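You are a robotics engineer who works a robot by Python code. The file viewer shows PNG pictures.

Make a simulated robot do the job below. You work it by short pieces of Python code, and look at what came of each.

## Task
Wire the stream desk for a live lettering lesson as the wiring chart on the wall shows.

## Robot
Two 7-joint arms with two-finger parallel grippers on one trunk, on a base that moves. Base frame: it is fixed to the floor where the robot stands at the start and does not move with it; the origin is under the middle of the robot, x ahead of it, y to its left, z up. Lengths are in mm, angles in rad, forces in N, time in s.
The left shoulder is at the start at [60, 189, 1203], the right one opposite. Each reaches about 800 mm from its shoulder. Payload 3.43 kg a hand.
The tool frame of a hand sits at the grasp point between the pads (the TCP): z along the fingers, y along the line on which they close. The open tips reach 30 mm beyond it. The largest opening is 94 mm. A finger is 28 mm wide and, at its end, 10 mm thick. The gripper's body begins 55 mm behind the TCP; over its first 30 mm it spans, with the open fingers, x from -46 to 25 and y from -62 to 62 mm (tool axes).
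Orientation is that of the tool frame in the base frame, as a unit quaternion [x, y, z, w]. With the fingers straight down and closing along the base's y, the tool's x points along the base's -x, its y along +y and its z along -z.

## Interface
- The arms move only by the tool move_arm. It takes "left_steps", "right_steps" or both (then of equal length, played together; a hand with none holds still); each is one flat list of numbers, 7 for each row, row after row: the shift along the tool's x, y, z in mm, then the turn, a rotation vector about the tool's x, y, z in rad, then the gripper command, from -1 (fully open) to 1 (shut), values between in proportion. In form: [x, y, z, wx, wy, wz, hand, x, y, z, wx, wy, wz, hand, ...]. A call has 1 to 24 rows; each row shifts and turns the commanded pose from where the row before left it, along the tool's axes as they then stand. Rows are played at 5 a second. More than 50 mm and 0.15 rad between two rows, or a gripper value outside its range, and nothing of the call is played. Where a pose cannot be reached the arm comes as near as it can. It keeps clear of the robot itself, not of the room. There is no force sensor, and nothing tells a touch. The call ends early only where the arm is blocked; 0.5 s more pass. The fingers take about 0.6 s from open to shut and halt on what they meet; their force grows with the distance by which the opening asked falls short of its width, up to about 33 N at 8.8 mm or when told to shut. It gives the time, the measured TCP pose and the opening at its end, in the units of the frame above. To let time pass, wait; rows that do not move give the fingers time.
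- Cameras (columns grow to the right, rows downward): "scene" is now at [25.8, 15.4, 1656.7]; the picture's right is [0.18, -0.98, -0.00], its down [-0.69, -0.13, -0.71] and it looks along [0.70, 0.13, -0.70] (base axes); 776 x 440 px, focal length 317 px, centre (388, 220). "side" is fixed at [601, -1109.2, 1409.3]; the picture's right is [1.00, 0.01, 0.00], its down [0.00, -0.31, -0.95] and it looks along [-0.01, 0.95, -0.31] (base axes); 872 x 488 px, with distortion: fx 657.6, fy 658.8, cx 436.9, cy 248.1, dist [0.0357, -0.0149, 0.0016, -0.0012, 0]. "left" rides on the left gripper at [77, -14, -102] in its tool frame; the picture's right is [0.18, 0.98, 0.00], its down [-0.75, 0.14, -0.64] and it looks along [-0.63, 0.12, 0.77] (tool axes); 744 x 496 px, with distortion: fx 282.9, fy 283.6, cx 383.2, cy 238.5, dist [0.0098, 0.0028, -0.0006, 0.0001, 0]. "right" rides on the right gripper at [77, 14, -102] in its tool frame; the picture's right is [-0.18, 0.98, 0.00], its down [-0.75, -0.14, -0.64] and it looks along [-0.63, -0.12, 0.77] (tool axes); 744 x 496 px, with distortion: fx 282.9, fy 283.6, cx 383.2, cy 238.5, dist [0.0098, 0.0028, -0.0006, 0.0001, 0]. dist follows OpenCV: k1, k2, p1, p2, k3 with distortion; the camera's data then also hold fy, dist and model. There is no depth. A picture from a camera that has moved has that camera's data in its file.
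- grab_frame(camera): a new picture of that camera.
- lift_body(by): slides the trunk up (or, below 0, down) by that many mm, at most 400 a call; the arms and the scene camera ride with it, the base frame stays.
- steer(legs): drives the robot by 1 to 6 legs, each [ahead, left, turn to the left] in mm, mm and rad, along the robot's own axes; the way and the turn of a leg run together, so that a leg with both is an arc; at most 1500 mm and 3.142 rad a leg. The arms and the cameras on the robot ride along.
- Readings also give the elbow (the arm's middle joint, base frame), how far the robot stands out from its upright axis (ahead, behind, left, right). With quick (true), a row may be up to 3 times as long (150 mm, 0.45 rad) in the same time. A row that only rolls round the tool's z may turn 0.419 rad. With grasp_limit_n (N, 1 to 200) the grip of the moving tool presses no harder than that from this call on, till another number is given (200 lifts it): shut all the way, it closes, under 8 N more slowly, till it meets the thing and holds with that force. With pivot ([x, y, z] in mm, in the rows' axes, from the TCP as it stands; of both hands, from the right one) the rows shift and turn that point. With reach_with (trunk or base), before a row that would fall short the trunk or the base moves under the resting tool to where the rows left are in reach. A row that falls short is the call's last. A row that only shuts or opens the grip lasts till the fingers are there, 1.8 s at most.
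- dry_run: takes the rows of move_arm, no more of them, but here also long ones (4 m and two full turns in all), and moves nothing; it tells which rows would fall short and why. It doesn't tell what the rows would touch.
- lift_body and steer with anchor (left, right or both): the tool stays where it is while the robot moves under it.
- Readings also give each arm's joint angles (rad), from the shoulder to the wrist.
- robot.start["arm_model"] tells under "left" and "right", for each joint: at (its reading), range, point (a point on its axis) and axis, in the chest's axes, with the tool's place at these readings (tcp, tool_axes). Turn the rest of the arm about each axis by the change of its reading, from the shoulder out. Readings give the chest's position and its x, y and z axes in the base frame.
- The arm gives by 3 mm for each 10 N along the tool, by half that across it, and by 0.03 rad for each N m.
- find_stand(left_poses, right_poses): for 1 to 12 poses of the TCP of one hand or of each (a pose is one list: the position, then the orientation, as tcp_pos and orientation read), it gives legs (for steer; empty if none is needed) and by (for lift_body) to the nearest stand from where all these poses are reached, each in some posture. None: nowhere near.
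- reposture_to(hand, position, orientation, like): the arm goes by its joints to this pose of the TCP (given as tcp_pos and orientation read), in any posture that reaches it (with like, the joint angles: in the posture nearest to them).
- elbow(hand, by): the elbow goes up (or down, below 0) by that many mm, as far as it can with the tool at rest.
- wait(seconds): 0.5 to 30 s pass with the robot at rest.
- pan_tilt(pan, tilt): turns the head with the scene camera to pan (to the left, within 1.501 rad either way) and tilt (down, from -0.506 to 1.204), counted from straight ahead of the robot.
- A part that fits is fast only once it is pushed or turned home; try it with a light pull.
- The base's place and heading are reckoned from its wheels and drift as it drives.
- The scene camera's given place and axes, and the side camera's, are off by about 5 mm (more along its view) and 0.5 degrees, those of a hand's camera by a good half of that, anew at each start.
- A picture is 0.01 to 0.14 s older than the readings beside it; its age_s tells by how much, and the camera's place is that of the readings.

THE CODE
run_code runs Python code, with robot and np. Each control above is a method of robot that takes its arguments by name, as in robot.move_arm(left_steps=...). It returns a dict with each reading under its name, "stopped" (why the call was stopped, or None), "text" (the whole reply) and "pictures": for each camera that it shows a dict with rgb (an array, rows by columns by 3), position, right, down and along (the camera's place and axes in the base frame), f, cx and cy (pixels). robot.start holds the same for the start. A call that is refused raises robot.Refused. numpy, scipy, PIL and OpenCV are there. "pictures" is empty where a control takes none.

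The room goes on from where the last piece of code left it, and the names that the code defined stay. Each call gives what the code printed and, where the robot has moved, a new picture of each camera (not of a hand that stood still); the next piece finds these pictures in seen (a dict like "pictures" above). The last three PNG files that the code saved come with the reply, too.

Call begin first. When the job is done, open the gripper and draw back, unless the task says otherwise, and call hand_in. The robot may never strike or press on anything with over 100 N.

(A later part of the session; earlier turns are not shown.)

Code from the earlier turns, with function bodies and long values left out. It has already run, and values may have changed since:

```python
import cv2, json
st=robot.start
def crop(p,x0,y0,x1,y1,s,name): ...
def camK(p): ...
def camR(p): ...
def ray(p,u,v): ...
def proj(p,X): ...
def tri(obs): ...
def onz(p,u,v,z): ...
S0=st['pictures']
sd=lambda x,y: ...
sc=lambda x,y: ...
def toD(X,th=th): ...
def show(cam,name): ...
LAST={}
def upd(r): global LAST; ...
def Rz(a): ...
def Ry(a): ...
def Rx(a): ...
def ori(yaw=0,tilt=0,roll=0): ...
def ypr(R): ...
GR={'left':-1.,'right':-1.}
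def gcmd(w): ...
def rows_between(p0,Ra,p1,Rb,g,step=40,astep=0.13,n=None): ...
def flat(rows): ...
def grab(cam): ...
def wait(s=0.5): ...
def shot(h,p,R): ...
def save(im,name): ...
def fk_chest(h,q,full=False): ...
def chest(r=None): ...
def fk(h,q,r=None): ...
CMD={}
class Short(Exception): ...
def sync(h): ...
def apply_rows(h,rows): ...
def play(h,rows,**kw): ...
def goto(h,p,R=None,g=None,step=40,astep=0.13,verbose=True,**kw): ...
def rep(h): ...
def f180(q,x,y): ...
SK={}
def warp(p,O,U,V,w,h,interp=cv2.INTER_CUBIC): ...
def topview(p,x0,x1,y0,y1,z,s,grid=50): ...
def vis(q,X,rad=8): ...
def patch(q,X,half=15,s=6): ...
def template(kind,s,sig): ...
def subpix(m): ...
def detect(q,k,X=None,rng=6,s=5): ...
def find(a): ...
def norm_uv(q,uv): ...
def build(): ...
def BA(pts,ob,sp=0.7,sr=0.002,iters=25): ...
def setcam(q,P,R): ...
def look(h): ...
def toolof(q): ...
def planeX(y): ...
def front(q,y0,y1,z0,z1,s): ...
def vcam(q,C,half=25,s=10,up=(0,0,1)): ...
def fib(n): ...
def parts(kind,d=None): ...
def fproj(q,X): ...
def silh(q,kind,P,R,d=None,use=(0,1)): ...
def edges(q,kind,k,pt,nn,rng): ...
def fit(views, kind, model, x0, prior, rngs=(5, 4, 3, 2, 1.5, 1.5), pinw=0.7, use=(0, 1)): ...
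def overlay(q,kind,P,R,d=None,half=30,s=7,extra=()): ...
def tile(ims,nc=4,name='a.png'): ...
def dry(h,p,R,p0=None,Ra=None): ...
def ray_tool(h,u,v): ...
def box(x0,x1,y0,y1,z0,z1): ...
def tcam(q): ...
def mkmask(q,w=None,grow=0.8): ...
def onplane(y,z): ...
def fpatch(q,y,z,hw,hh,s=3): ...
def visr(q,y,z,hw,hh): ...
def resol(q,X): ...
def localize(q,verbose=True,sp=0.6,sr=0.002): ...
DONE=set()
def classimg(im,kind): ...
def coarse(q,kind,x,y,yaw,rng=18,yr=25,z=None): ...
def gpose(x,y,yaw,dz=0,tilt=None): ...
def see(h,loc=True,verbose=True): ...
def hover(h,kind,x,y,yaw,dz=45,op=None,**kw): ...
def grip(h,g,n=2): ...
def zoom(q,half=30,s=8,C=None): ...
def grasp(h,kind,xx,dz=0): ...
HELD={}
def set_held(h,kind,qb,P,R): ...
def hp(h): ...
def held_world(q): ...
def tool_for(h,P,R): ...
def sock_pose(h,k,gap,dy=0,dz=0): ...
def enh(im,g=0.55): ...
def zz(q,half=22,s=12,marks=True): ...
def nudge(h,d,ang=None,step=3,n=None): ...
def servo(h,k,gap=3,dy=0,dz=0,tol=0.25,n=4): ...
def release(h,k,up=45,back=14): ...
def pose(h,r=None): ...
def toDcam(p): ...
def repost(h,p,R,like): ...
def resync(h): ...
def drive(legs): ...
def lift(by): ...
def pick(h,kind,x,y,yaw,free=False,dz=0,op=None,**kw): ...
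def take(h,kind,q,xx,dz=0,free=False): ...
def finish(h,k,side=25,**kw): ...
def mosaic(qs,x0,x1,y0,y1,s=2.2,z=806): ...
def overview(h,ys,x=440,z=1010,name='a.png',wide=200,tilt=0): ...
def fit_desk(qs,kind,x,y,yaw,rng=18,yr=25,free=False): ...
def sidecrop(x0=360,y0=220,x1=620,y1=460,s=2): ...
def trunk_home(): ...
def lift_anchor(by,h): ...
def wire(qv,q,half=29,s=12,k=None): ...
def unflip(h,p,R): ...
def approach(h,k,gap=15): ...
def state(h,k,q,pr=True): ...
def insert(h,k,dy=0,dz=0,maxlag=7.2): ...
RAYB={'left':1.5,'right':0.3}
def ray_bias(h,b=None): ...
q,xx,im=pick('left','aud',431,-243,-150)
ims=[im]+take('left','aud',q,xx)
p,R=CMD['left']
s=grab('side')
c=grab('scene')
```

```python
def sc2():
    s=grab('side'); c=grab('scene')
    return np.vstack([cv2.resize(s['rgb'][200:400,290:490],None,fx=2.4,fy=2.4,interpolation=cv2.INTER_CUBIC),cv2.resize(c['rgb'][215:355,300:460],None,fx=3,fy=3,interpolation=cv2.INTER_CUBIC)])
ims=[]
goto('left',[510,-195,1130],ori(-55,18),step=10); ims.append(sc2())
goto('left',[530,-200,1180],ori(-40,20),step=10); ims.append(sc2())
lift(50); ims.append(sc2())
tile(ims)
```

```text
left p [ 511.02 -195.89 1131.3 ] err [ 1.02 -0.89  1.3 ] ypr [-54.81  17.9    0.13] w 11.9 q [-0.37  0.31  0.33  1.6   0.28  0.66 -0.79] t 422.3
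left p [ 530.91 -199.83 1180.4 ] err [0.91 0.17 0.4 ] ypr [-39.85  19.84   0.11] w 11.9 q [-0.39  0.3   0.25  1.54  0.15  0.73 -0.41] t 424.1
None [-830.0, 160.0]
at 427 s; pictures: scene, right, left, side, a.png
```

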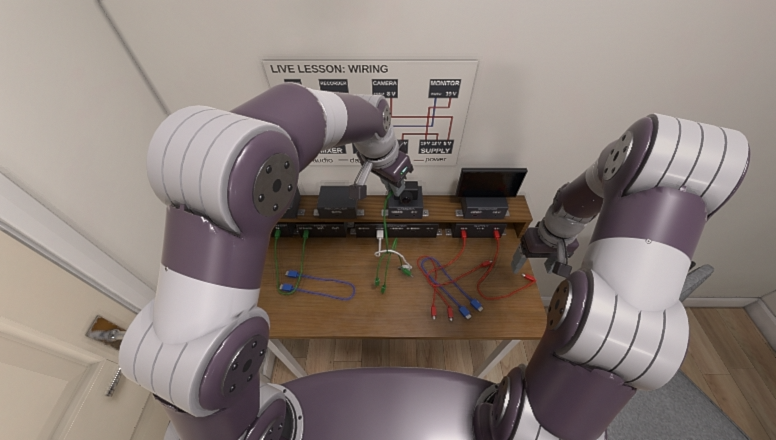

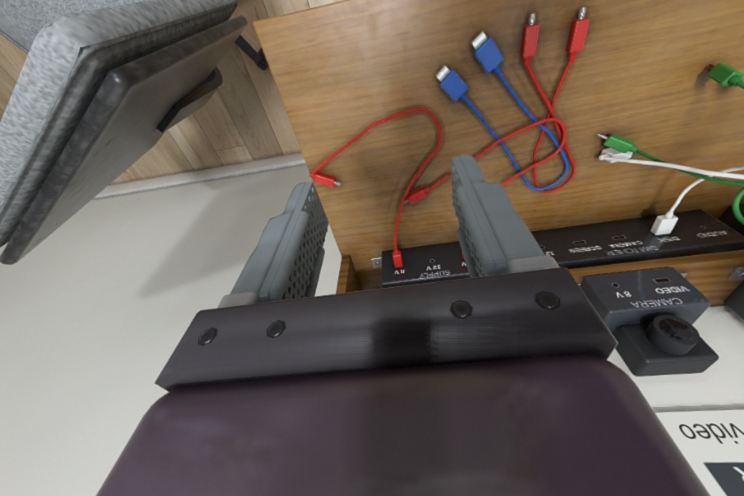

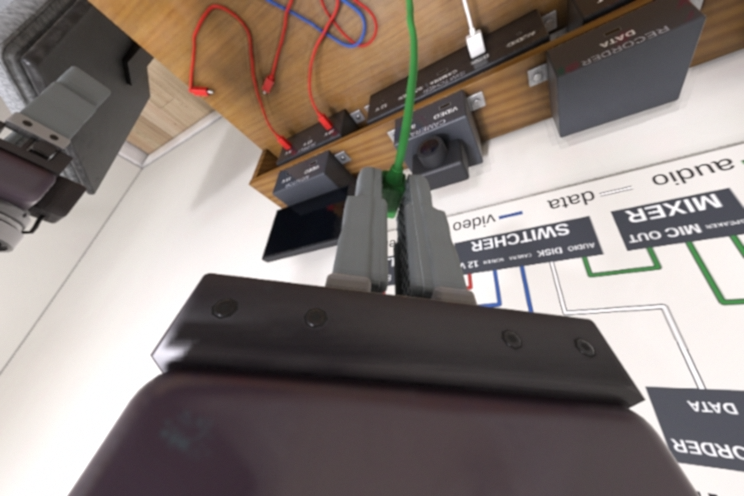

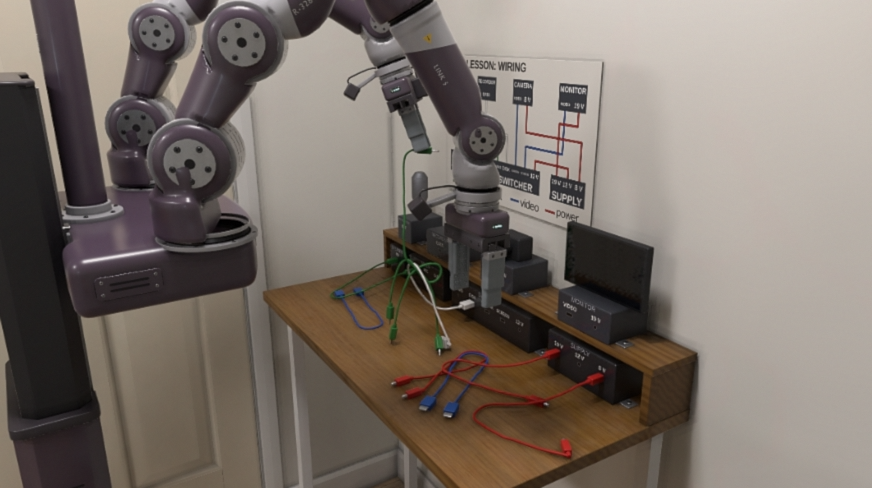

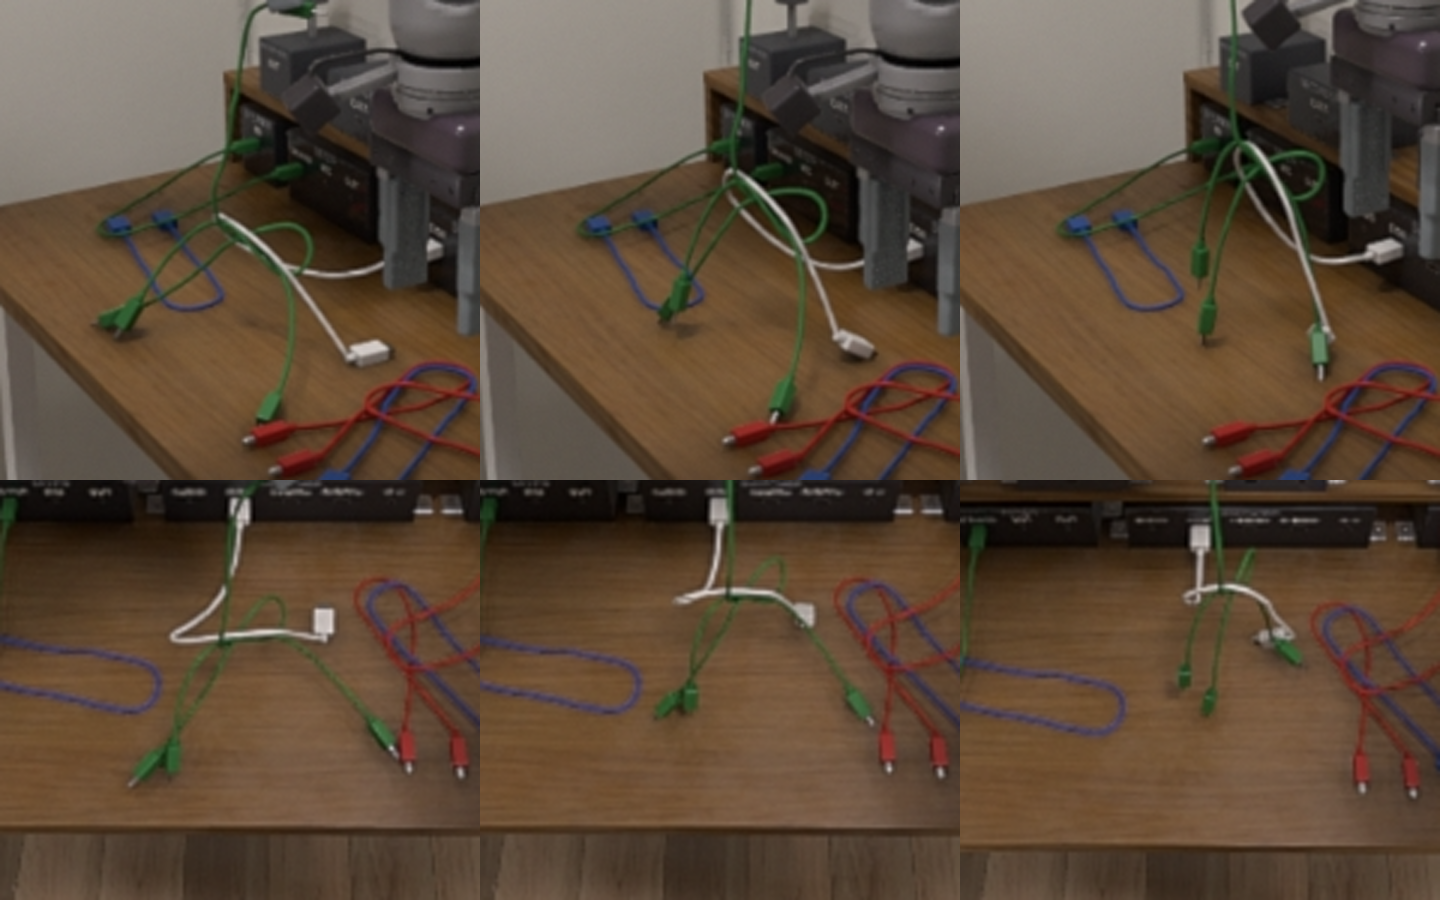

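```python
rep('right')
print(dry('right',[450,-330,1000],ori(60,55)))
goto('right',[450,-330,1000],ori(60,55),g=-1)
T1=see('right',False)
im,_=vcam(T1,[490,-180,915],130,4); tile([im])
```

```text
right p [ 430.29 -529.14 1070.9 ] err [ 0.55 -0.37 -0.18] ypr [ 0.01 -0.19  0.18] w 69.8 q [ 0.43  0.48  0.24  1.9   0.    0.52 -0.43] t 426.1
every row is in reach
right p [ 449.95 -331.25 1000.2 ] err [-0.05 -1.25  0.2 ] ypr [59.7  55.19 -0.16] w 93.8 q [ 0.36  0.25  1.31  1.38  1.61  0.94 -2.9 ] t 432.1
at 433 s; pictures: scene, right, side, a.png
```

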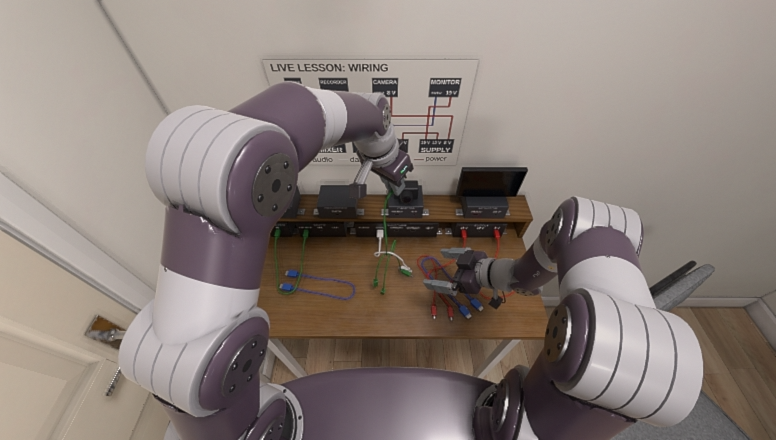

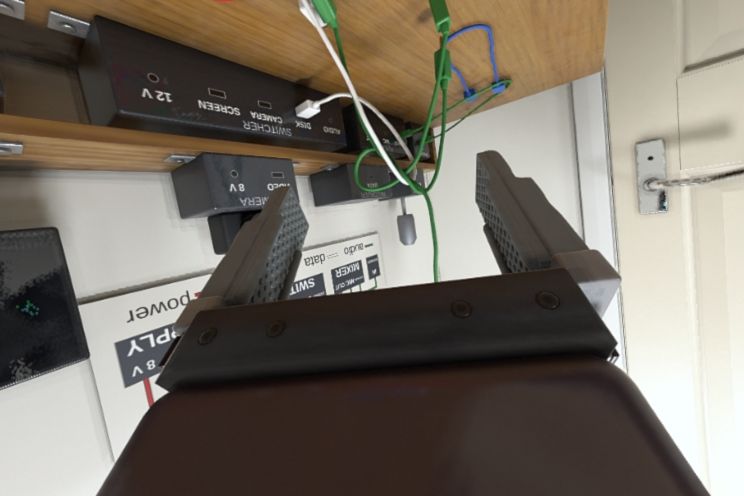

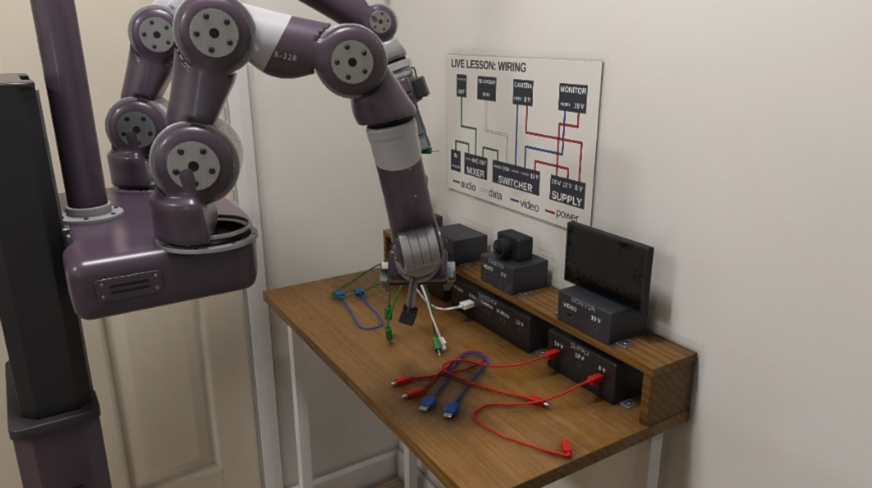

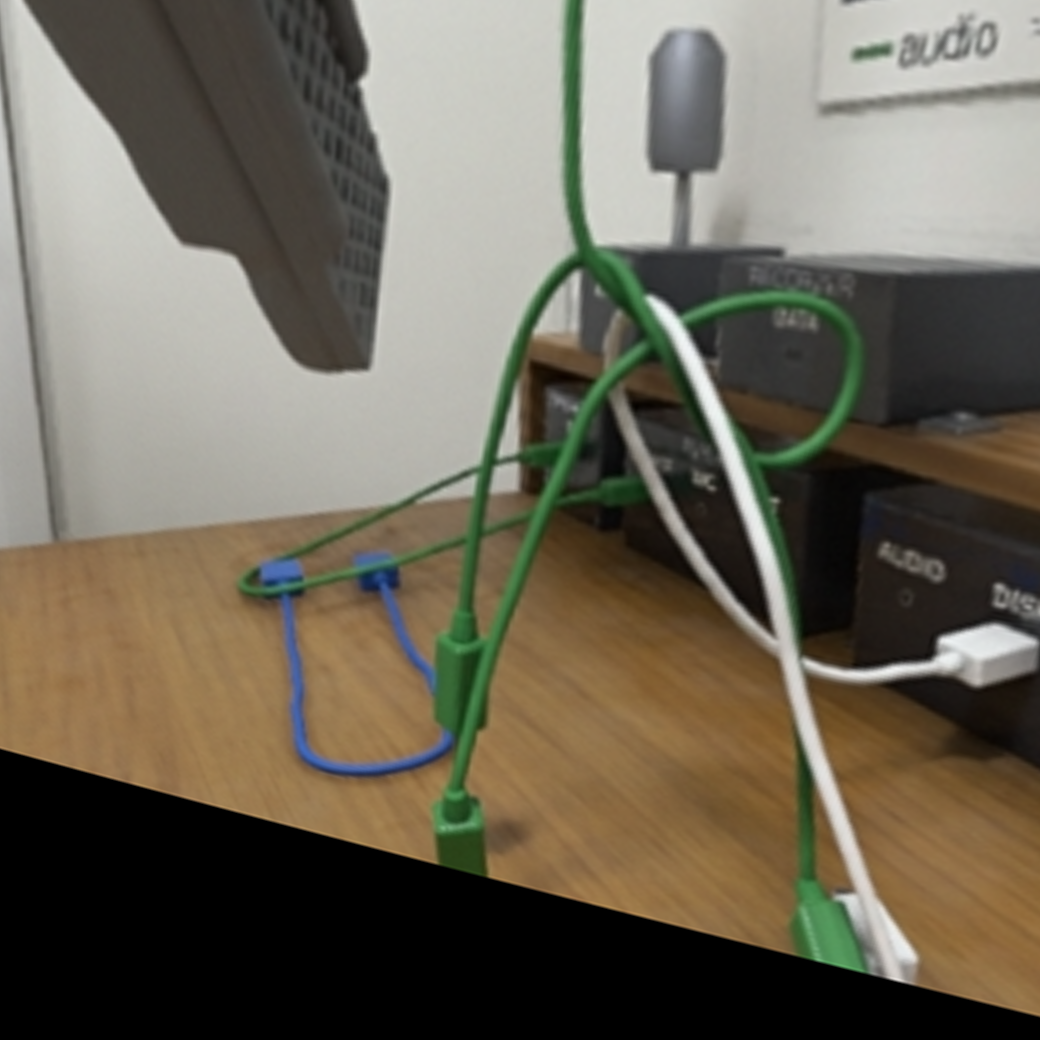

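```python
def jiggle(h,d=(0,0,18),n=4):
    p,R=CMD[h]; v=list(R.T@np.array(d,float)); rows=[]
    for i in range(n): rows+=[v+[0,0,0,GR[h]],[-x for x in v]+[0,0,0,GR[h]]]
    play(h,rows)
def tv():
    q=see('right',False); return vcam(q,[490,-190,930],150,2)[0]
ims=[]
jiggle('left',(0,0,30),4); ims.append(tv())
p,R=CMD['left']; goto('left',p+[0,0,30],step=10,verbose=False); jiggle('left',(0,0,30),4); ims.append(tv())
tile(ims)
```

```text
at 441 s; pictures: scene, left, side, a.png
```

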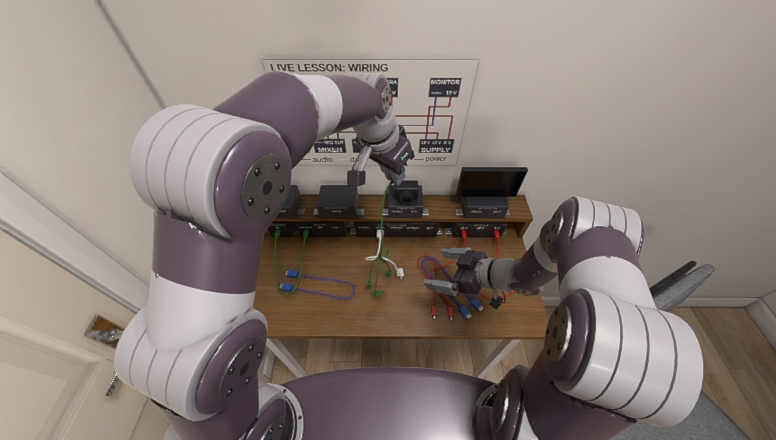

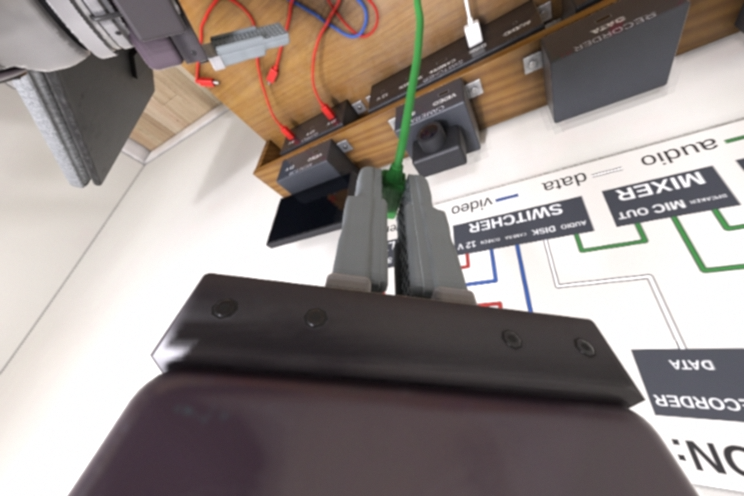

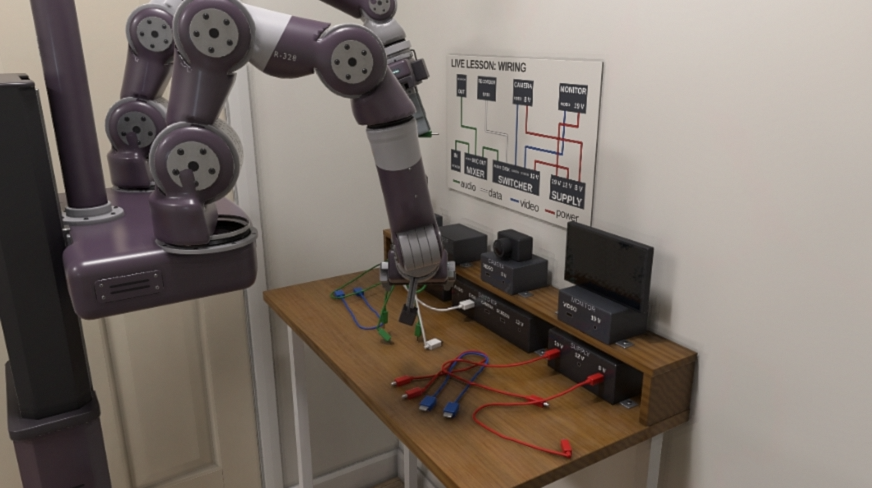

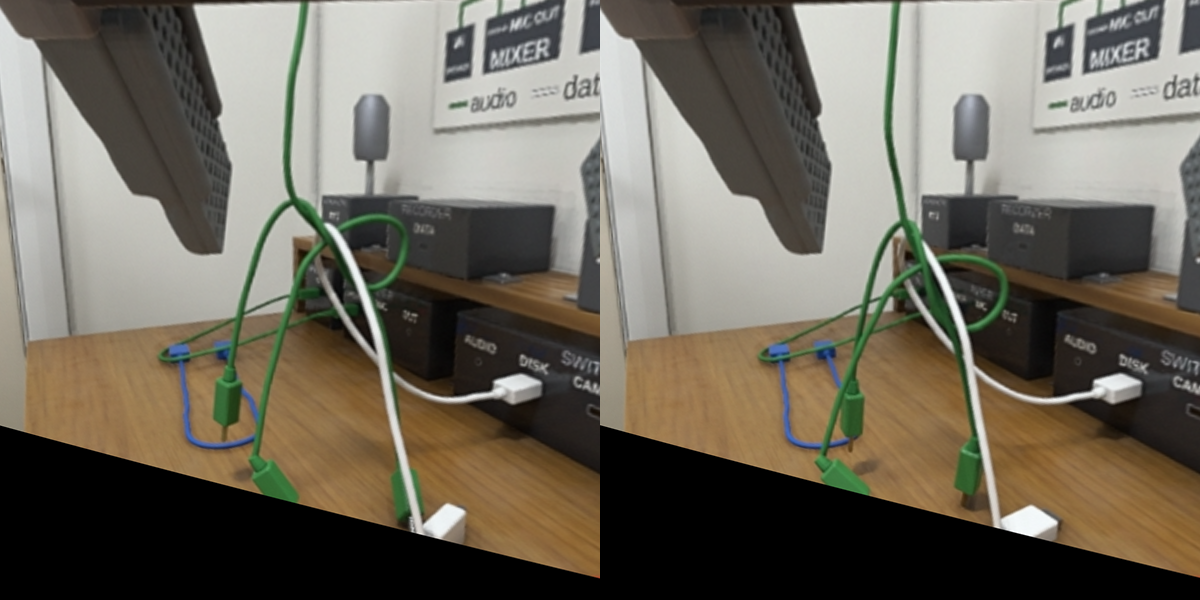

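```python
ims=[]
for i in range(3):
    r=upd(robot.lift_body(by=35,anchor='right')); wait(); resync('left');resync('right')
    jiggle('left',(0,0,30),4); ims.append(tv())
rep('left'); tile(ims)
```

```text
left p [ 530.15 -201.36 1365.5 ] err [-0.3   0.67 -0.94] ypr [-39.96  19.84   0.13] w 11.9 q [-0.39  0.33  0.13  1.55  0.14  0.81 -0.38] t 459.9
at 460 s; pictures: scene, left, side, a.png
```

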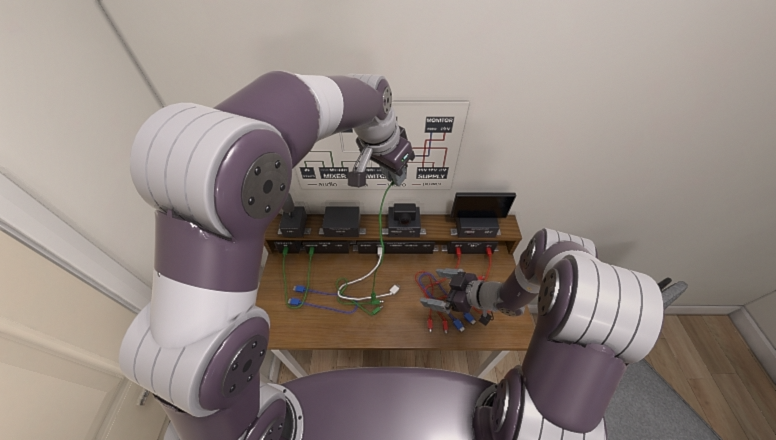

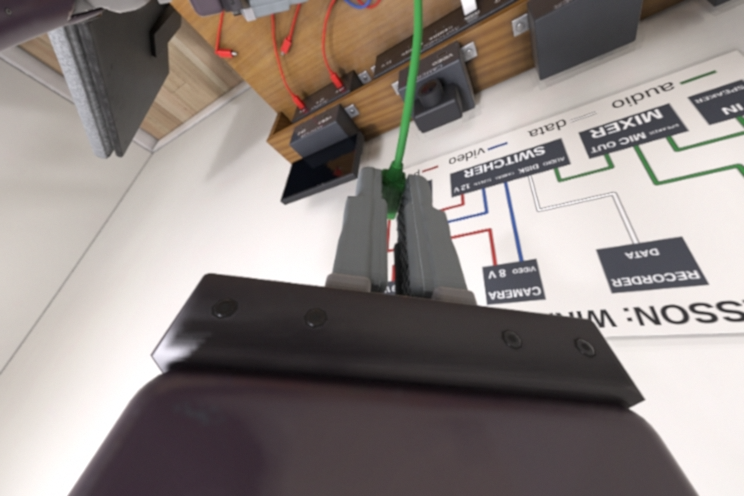

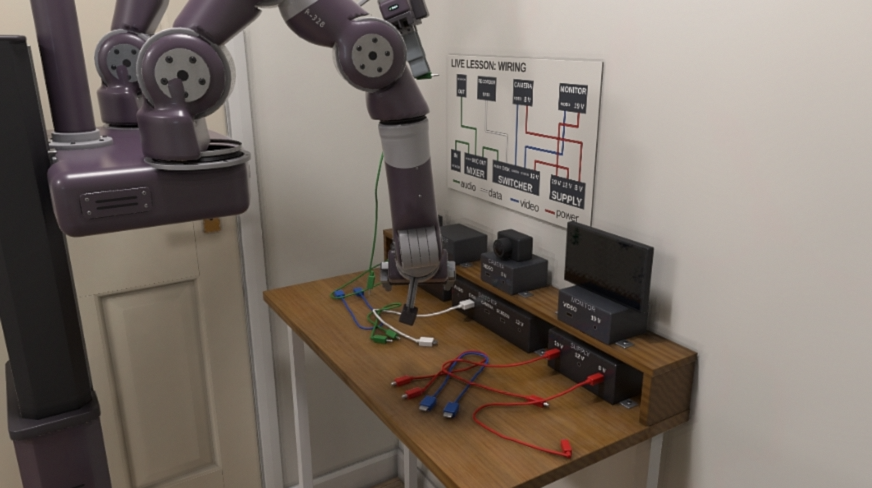

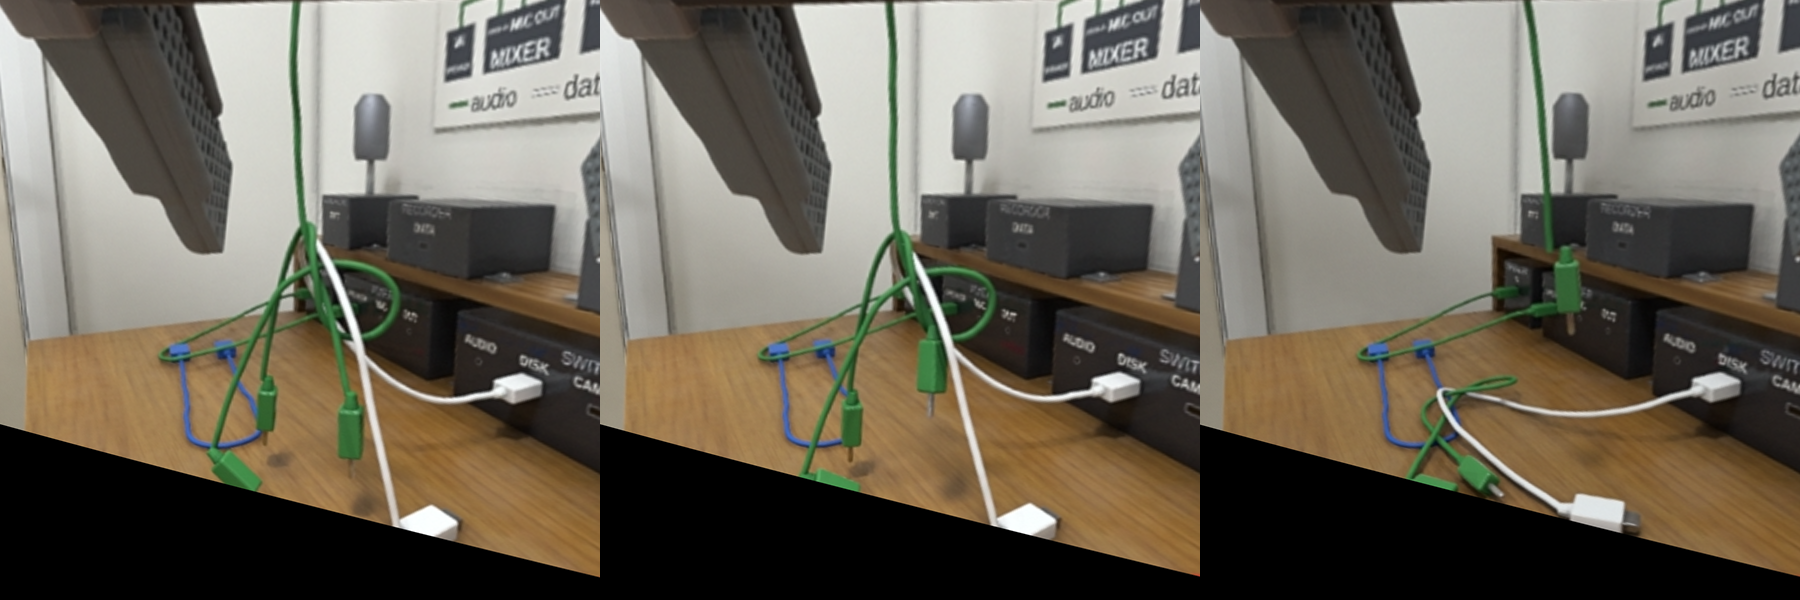

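```python
goto('right',[430,-420,1060],ori(30,15),verbose=False); goto('right',[430,-480,1160],ori(0,0))
goto('left',[480,0,1320],ori(-10,12),step=15,verbose=False)
goto('left',[450,170,1285],ori(0,10),step=12); wait(1.5)
goto('left',[450,170,1255],step=8,verbose=False); wait(1)
goto('left',[448,120,1225],step=10,verbose=False)
goto('left',[455,60,1160],step=12)
goto('left',[490,40,1100],step=12,verbose=False)
lift_anchor(-(LAST['trunk travel left (down, up)'][0]*-1-775),'left')
goto('left',[560,36,950],ori(0,8),step=15)
approach('left','MX_MIC'); q=see('left')
tile([zz(HELD['left']['qb']),zz(q)])
```

```text
right p [ 430.89 -480.4  1160.3 ] err [ 0.89 -0.4   0.3 ] ypr [ 0.12  0.11 -0.03] w 93.8 q [ 0.3   0.75 -0.26  2.25 -0.    0.39 -0.3 ] t 466.9
left p [ 447.88  170.3  1282.4 ] err [-2.12  0.3  -2.6 ] ypr [-0.33 10.28 -0.04] w 11.9 q [ 0.48  0.19  0.31  1.82  0.14  0.67 -0.59] t 475.2
left p [ 455.13   60.94 1157.2 ] err [ 0.13  0.94 -2.8 ] ypr [-0.33 10.28 -0.04] w 11.9 q [ 0.18  0.32  0.51  1.9   0.15  0.23 -0.33] t 484.0
None [-775.0, 215.0]
left p [558.42  36.31 949.6 ] err [-1.58  0.31 -0.4 ] ypr [ 0.08  8.13 -0.04] w 11.9 q [ 0.08  0.74  0.35  1.5   0.03  0.41 -0.1 ] t 491.9
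left p [603.03  35.42 886.1 ] err [-0.3  -0.87 -0.09] ypr [-0.32  9.95  0.05] w 11.9 q [ 0.07  1.01  0.31  1.25  0.04  0.4  -0.11] t 493.5
left p [633.19  37.66 870.5 ] err [-0.14  1.37 -0.69] ypr [-0.35 22.19 -0.18] w 11.9 q [ 0.08  1.02  0.39  1.21  0.26  0.13 -0.34] t 494.8
 loc left n 17 2 dx [-0.47 -0.88 -0.14 -0.78  0.07 -3.16] res 0.07
at 495 s; pictures: scene, right, left, side, a.png
```

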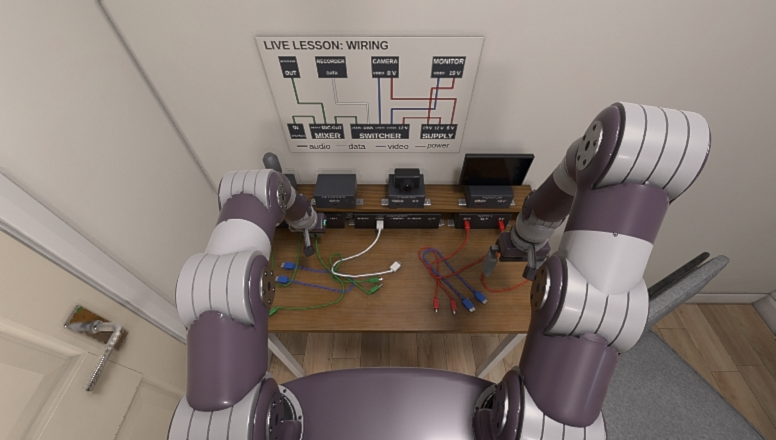

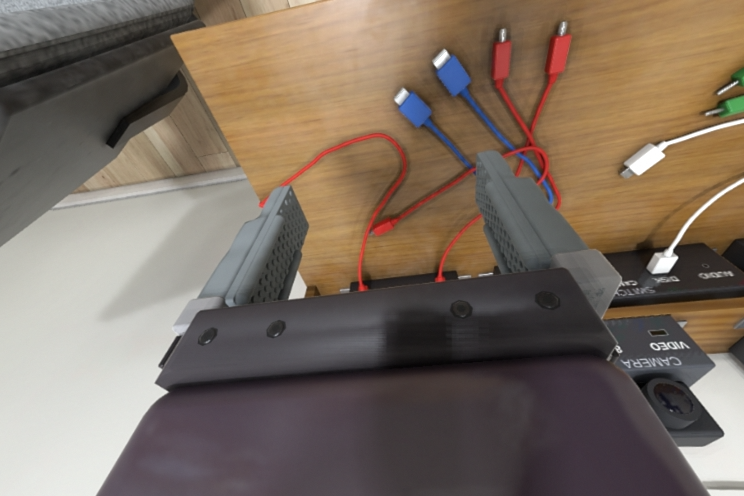

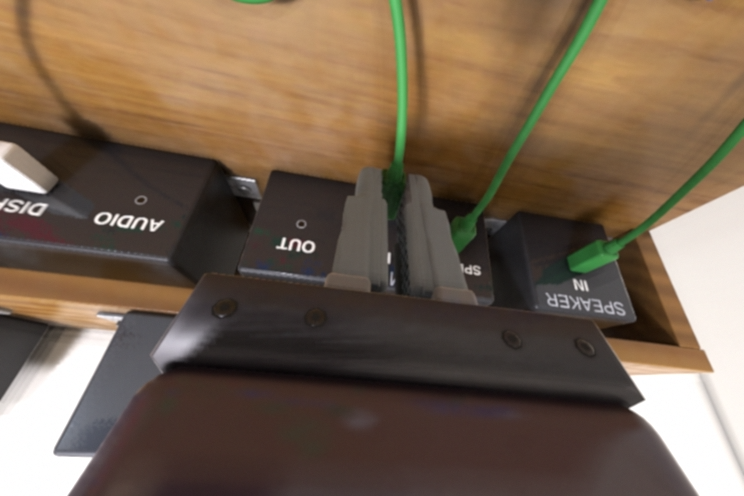

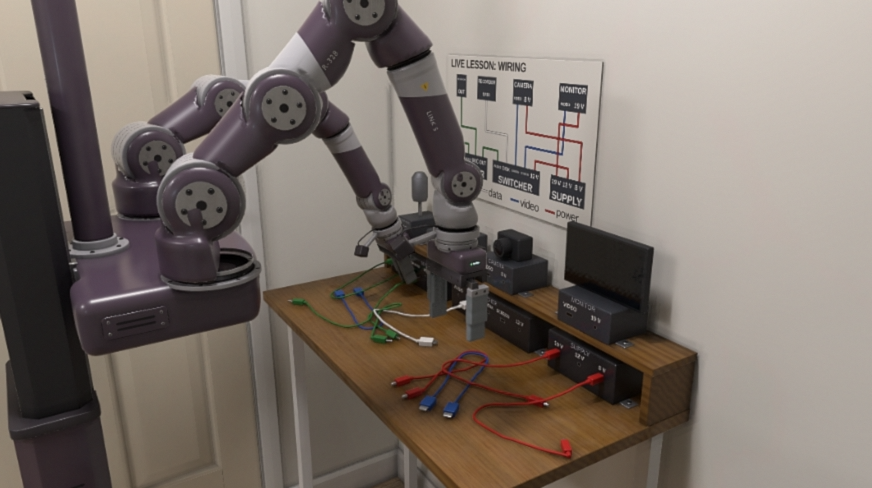

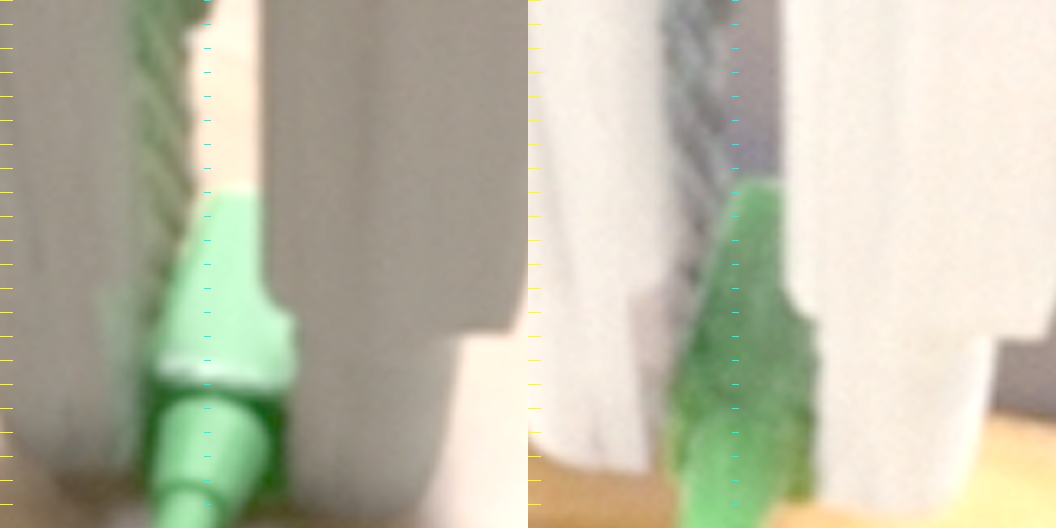

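```python
tile(finish('left','MX_MIC',dz=-0.2),name='b.png')
if 'MX_MIC' in DONE:
    p,R=CMD['left']; goto('left',p+[-40,0,60],ori(0,8),verbose=False)
    OV=overview('left',[60,-110])
```

```text
loc left n 17 2 dx [-0.44 -0.94 -0.08 -0.8  -0.05 -3.15] res 0.05
 start [-4.23 -0.2  -0.38] [-0.26  0.05  0.14] base [1.37 0.65 1.48]
BLOCKED
 depth/lag 2.8/0.7 4.5/1.5 7.0/1.5 7.1/3.9 8.0/5.0 8.4/6.6 9.2/7.8 end [ 9.18  0.02 -2.67] click False
OK False
at 507 s; pictures: scene, left, side, b.png
```

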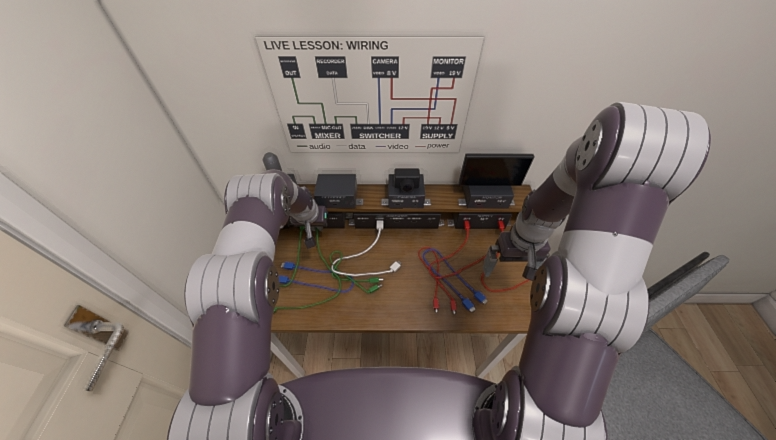

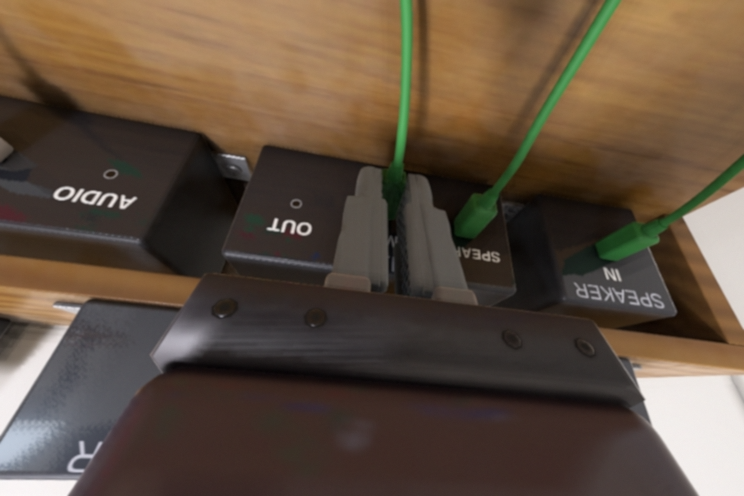

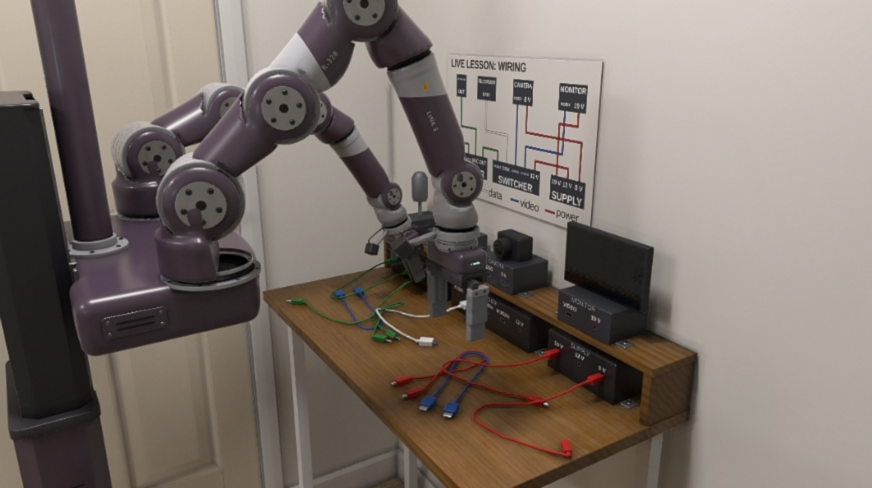

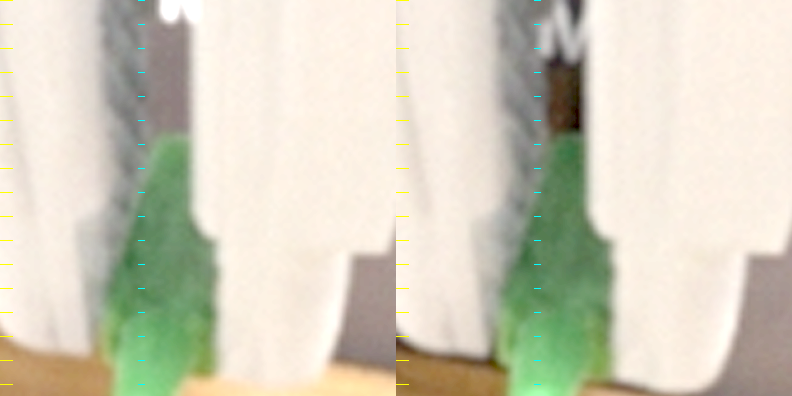

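```python
q=see('left'); e,ang,ec=state('left','MX_MIC',q); print(e,np.degrees(ang),ec,ec-e-HELD['left']['base']); rep('left')
for nm in('q0','q1'):
    qq=HELD['left'][nm]; print(nm,toolof(qq)[0],qq['tcp'][0],qq['cmd'][0],ypr(toolof(qq)[1]),qq['q'])
print(toolof(q)[0])
def fr(q,y0,y1,s=5):
    im=np.ascontiguousarray(enh(front(q,y0,y1,820,880,s)))
    for k,X in SK.items(): cv2.drawMarker(im,(int((y1-X[1])*s),int((880-X[2])*s)),(0,255,255),cv2.MARKER_CROSS,8,1)
    return im
save(np.vstack([fr(HELD['left']['q0'],-130,200),fr(HELD['left']['q1'],-130,200),fr(q,-130,200)]),'a.png')
```

```text
loc left n 16 2 dx [-0.78 -0.6  -0.13 -1.22 -0.29 -2.77] res 0.09
[ 9.26  0.   -2.62] [-0.31  0.56  0.16] [11.05  0.66 -1.81] [ 0.42  0.   -0.67]
left p [659.31  37.76 868.9 ] err [-0.07  1.08 -0.49] ypr [-0.26 21.59 -0.14] w 11.9 q [ 0.07  1.13  0.3   1.11  0.14  0.23 -0.21] t 507.7
q0 [644.12  36.01 870.84] [644.9   36.92 871.1 ] [645.47  36.62 872.29] [-0.46 22.12 -0.26] [ 0.07  1.06  0.35  1.18  0.2   0.17 -0.27]
q1 [658.21  36.11 869.5 ] [659.12  38.   869.9 ] [666.7   36.6  869.39] [-0.45 20.83 -0.33] [ 0.07  1.15  0.28  1.09  0.12  0.27 -0.19]
[657.88  36.08 868.98]
at 508 s; pictures: scene, side, a.png
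```

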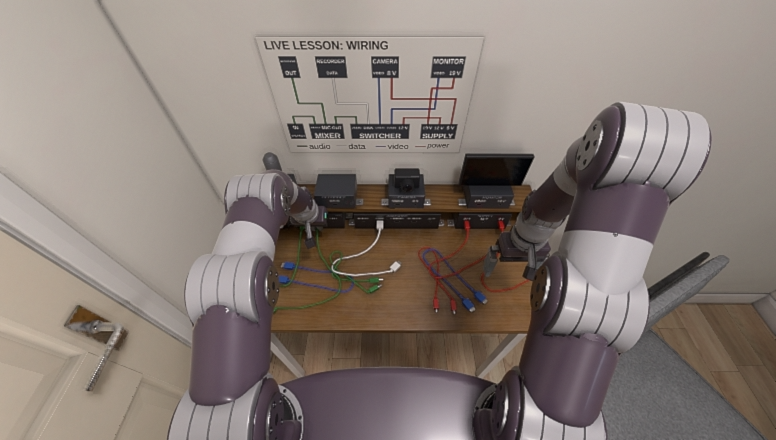

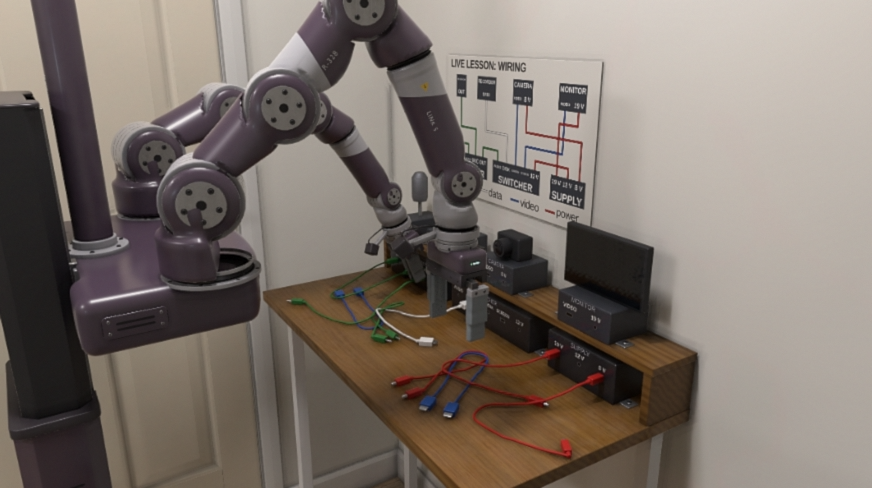

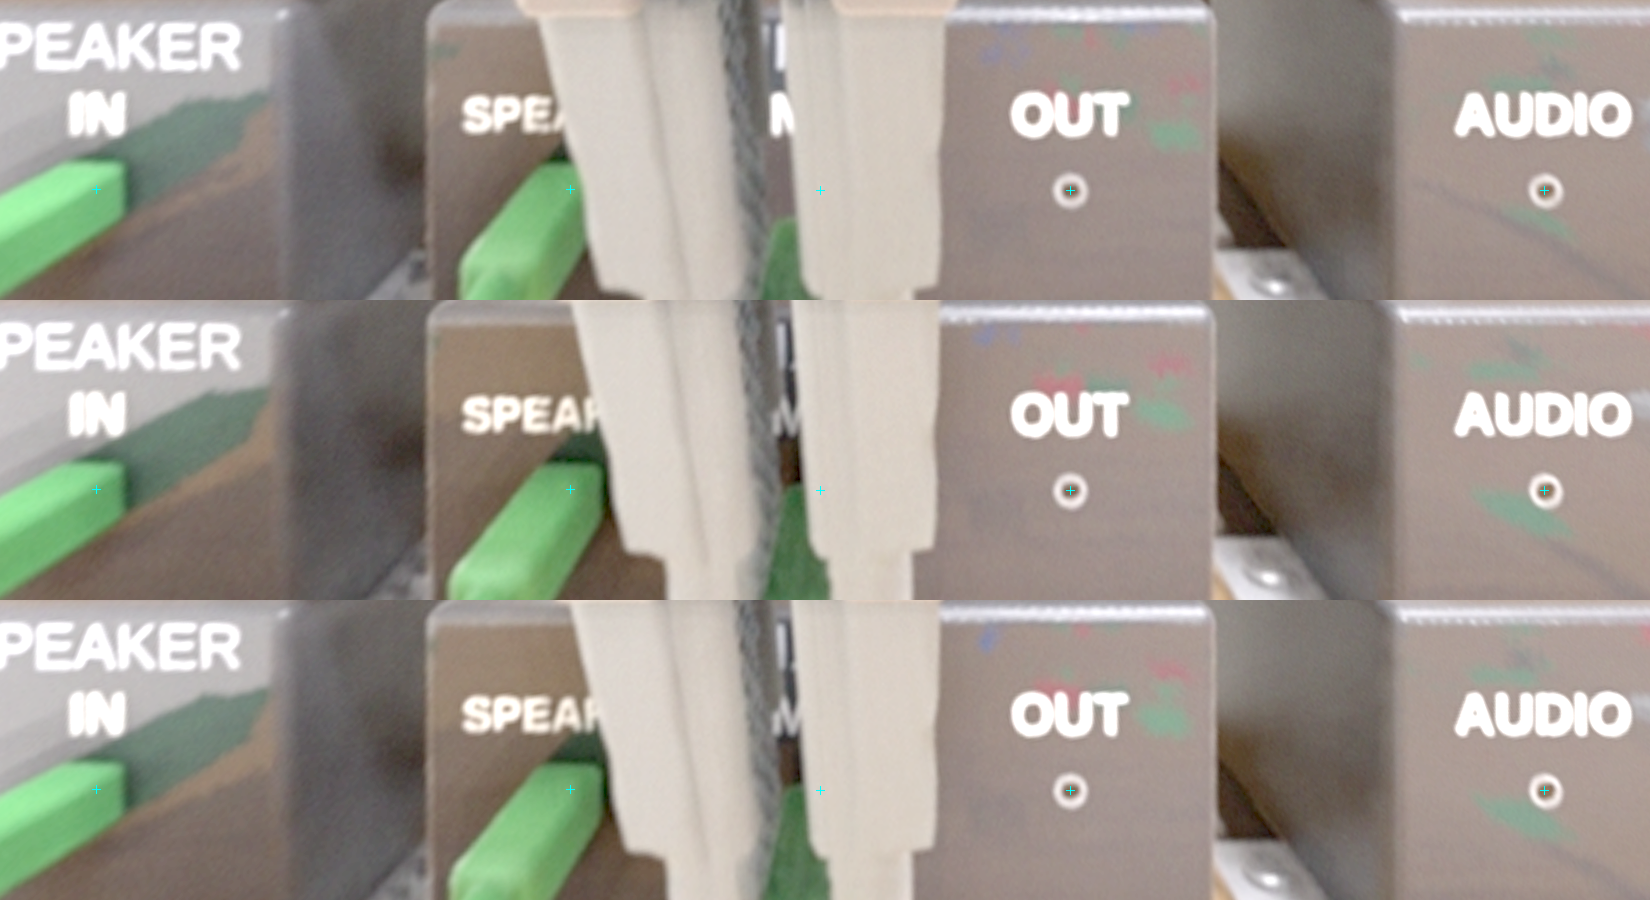

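```python
goto('right',[520,-220,960],ori(50,15),g=gcmd(80),verbose=False)
goto('right',[600,-80,930],ori(80,26),verbose=False)
goto('right',[615,-65,875],ori(82,28),step=15)
qr=see('right'); q=see('left')
tile([wire(qr,q,half=32),zz(q,half=24,s=16)])
```

```text
right p [615.   -66.75 872.  ] err [-0.   -1.75 -3.  ] ypr [81.95 27.84  0.41] w 79.6 q [-0.4   1.6  -0.27  0.95  0.66  0.72 -1.5 ] t 513.0
 loc right n 5 1 dx [-0.16 -0.45  0.04 -0.65 -0.56 -0.12] res 0.14
 loc left n 11 1 dx [-0.3  -1.38  0.34 -0.12 -0.28 -2.  ] res 0.06
at 514 s; pictures: scene, right, side, a.png
```

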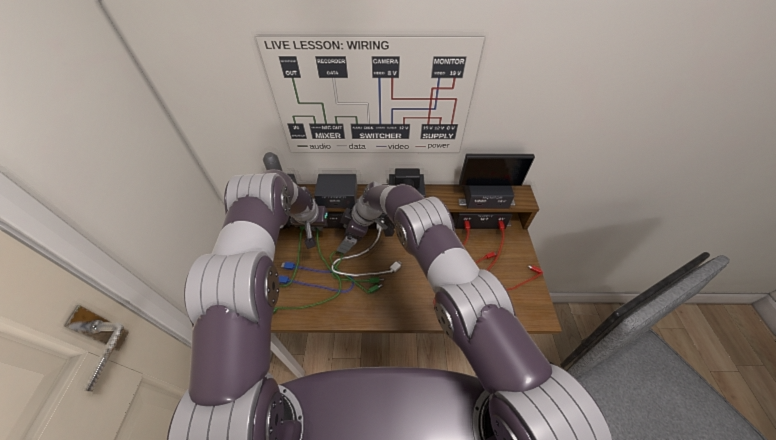

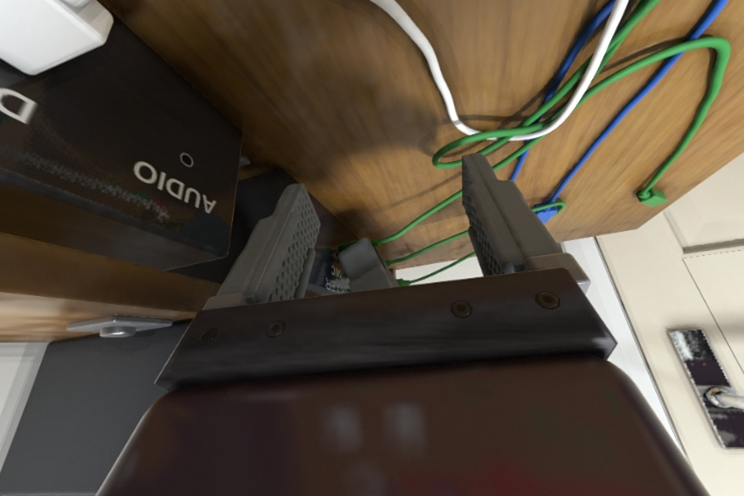

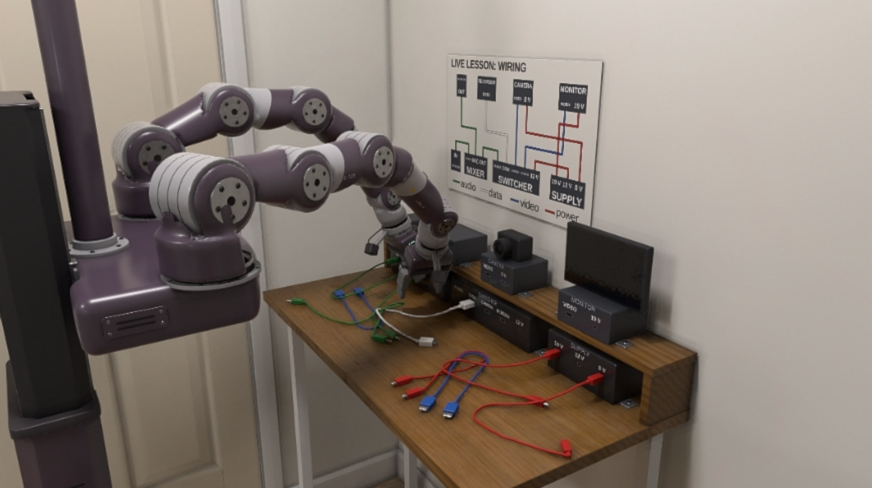

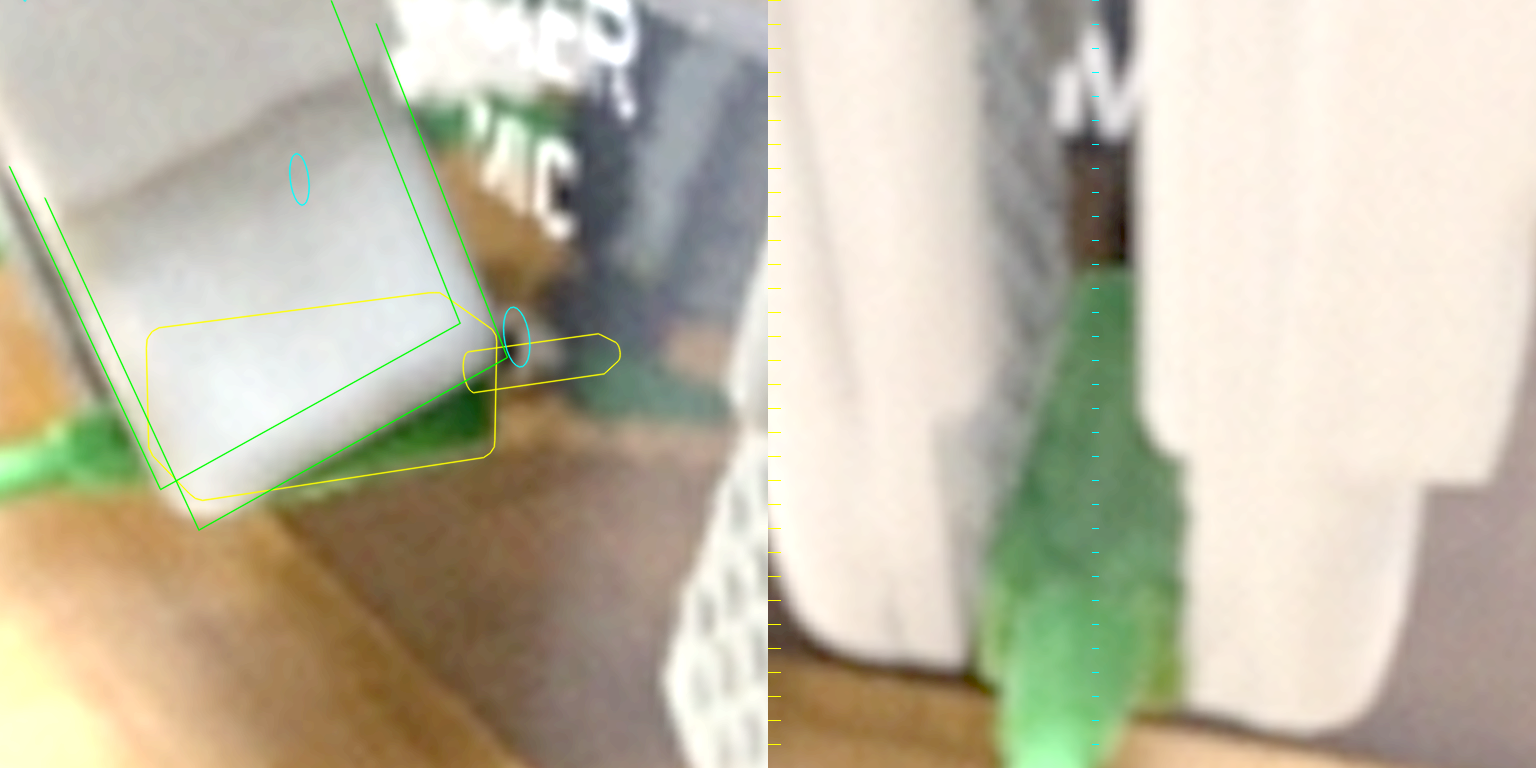

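```python
sp=S0['side']; T=np.array(st['left_tcp_pos'])
ims=[]
for T in(np.array(st['left_tcp_pos']),np.array(st['right_tcp_pos'])):
    im=warp(sp,T+[-130,0,230],[1/3,0,0],[0,0,-1/3],660,810).copy()
    for x in range(-100,81,20):
        for z in range(-20,221,20): cv2.drawMarker(im,((x+130)*3,(230-z)*3),(0,255,255) if x*z else (255,0,0),cv2.MARKER_CROSS,5,1)
    ims.append(im)
tile(ims)
```

```text
at 514 s; pictures: a.png
```

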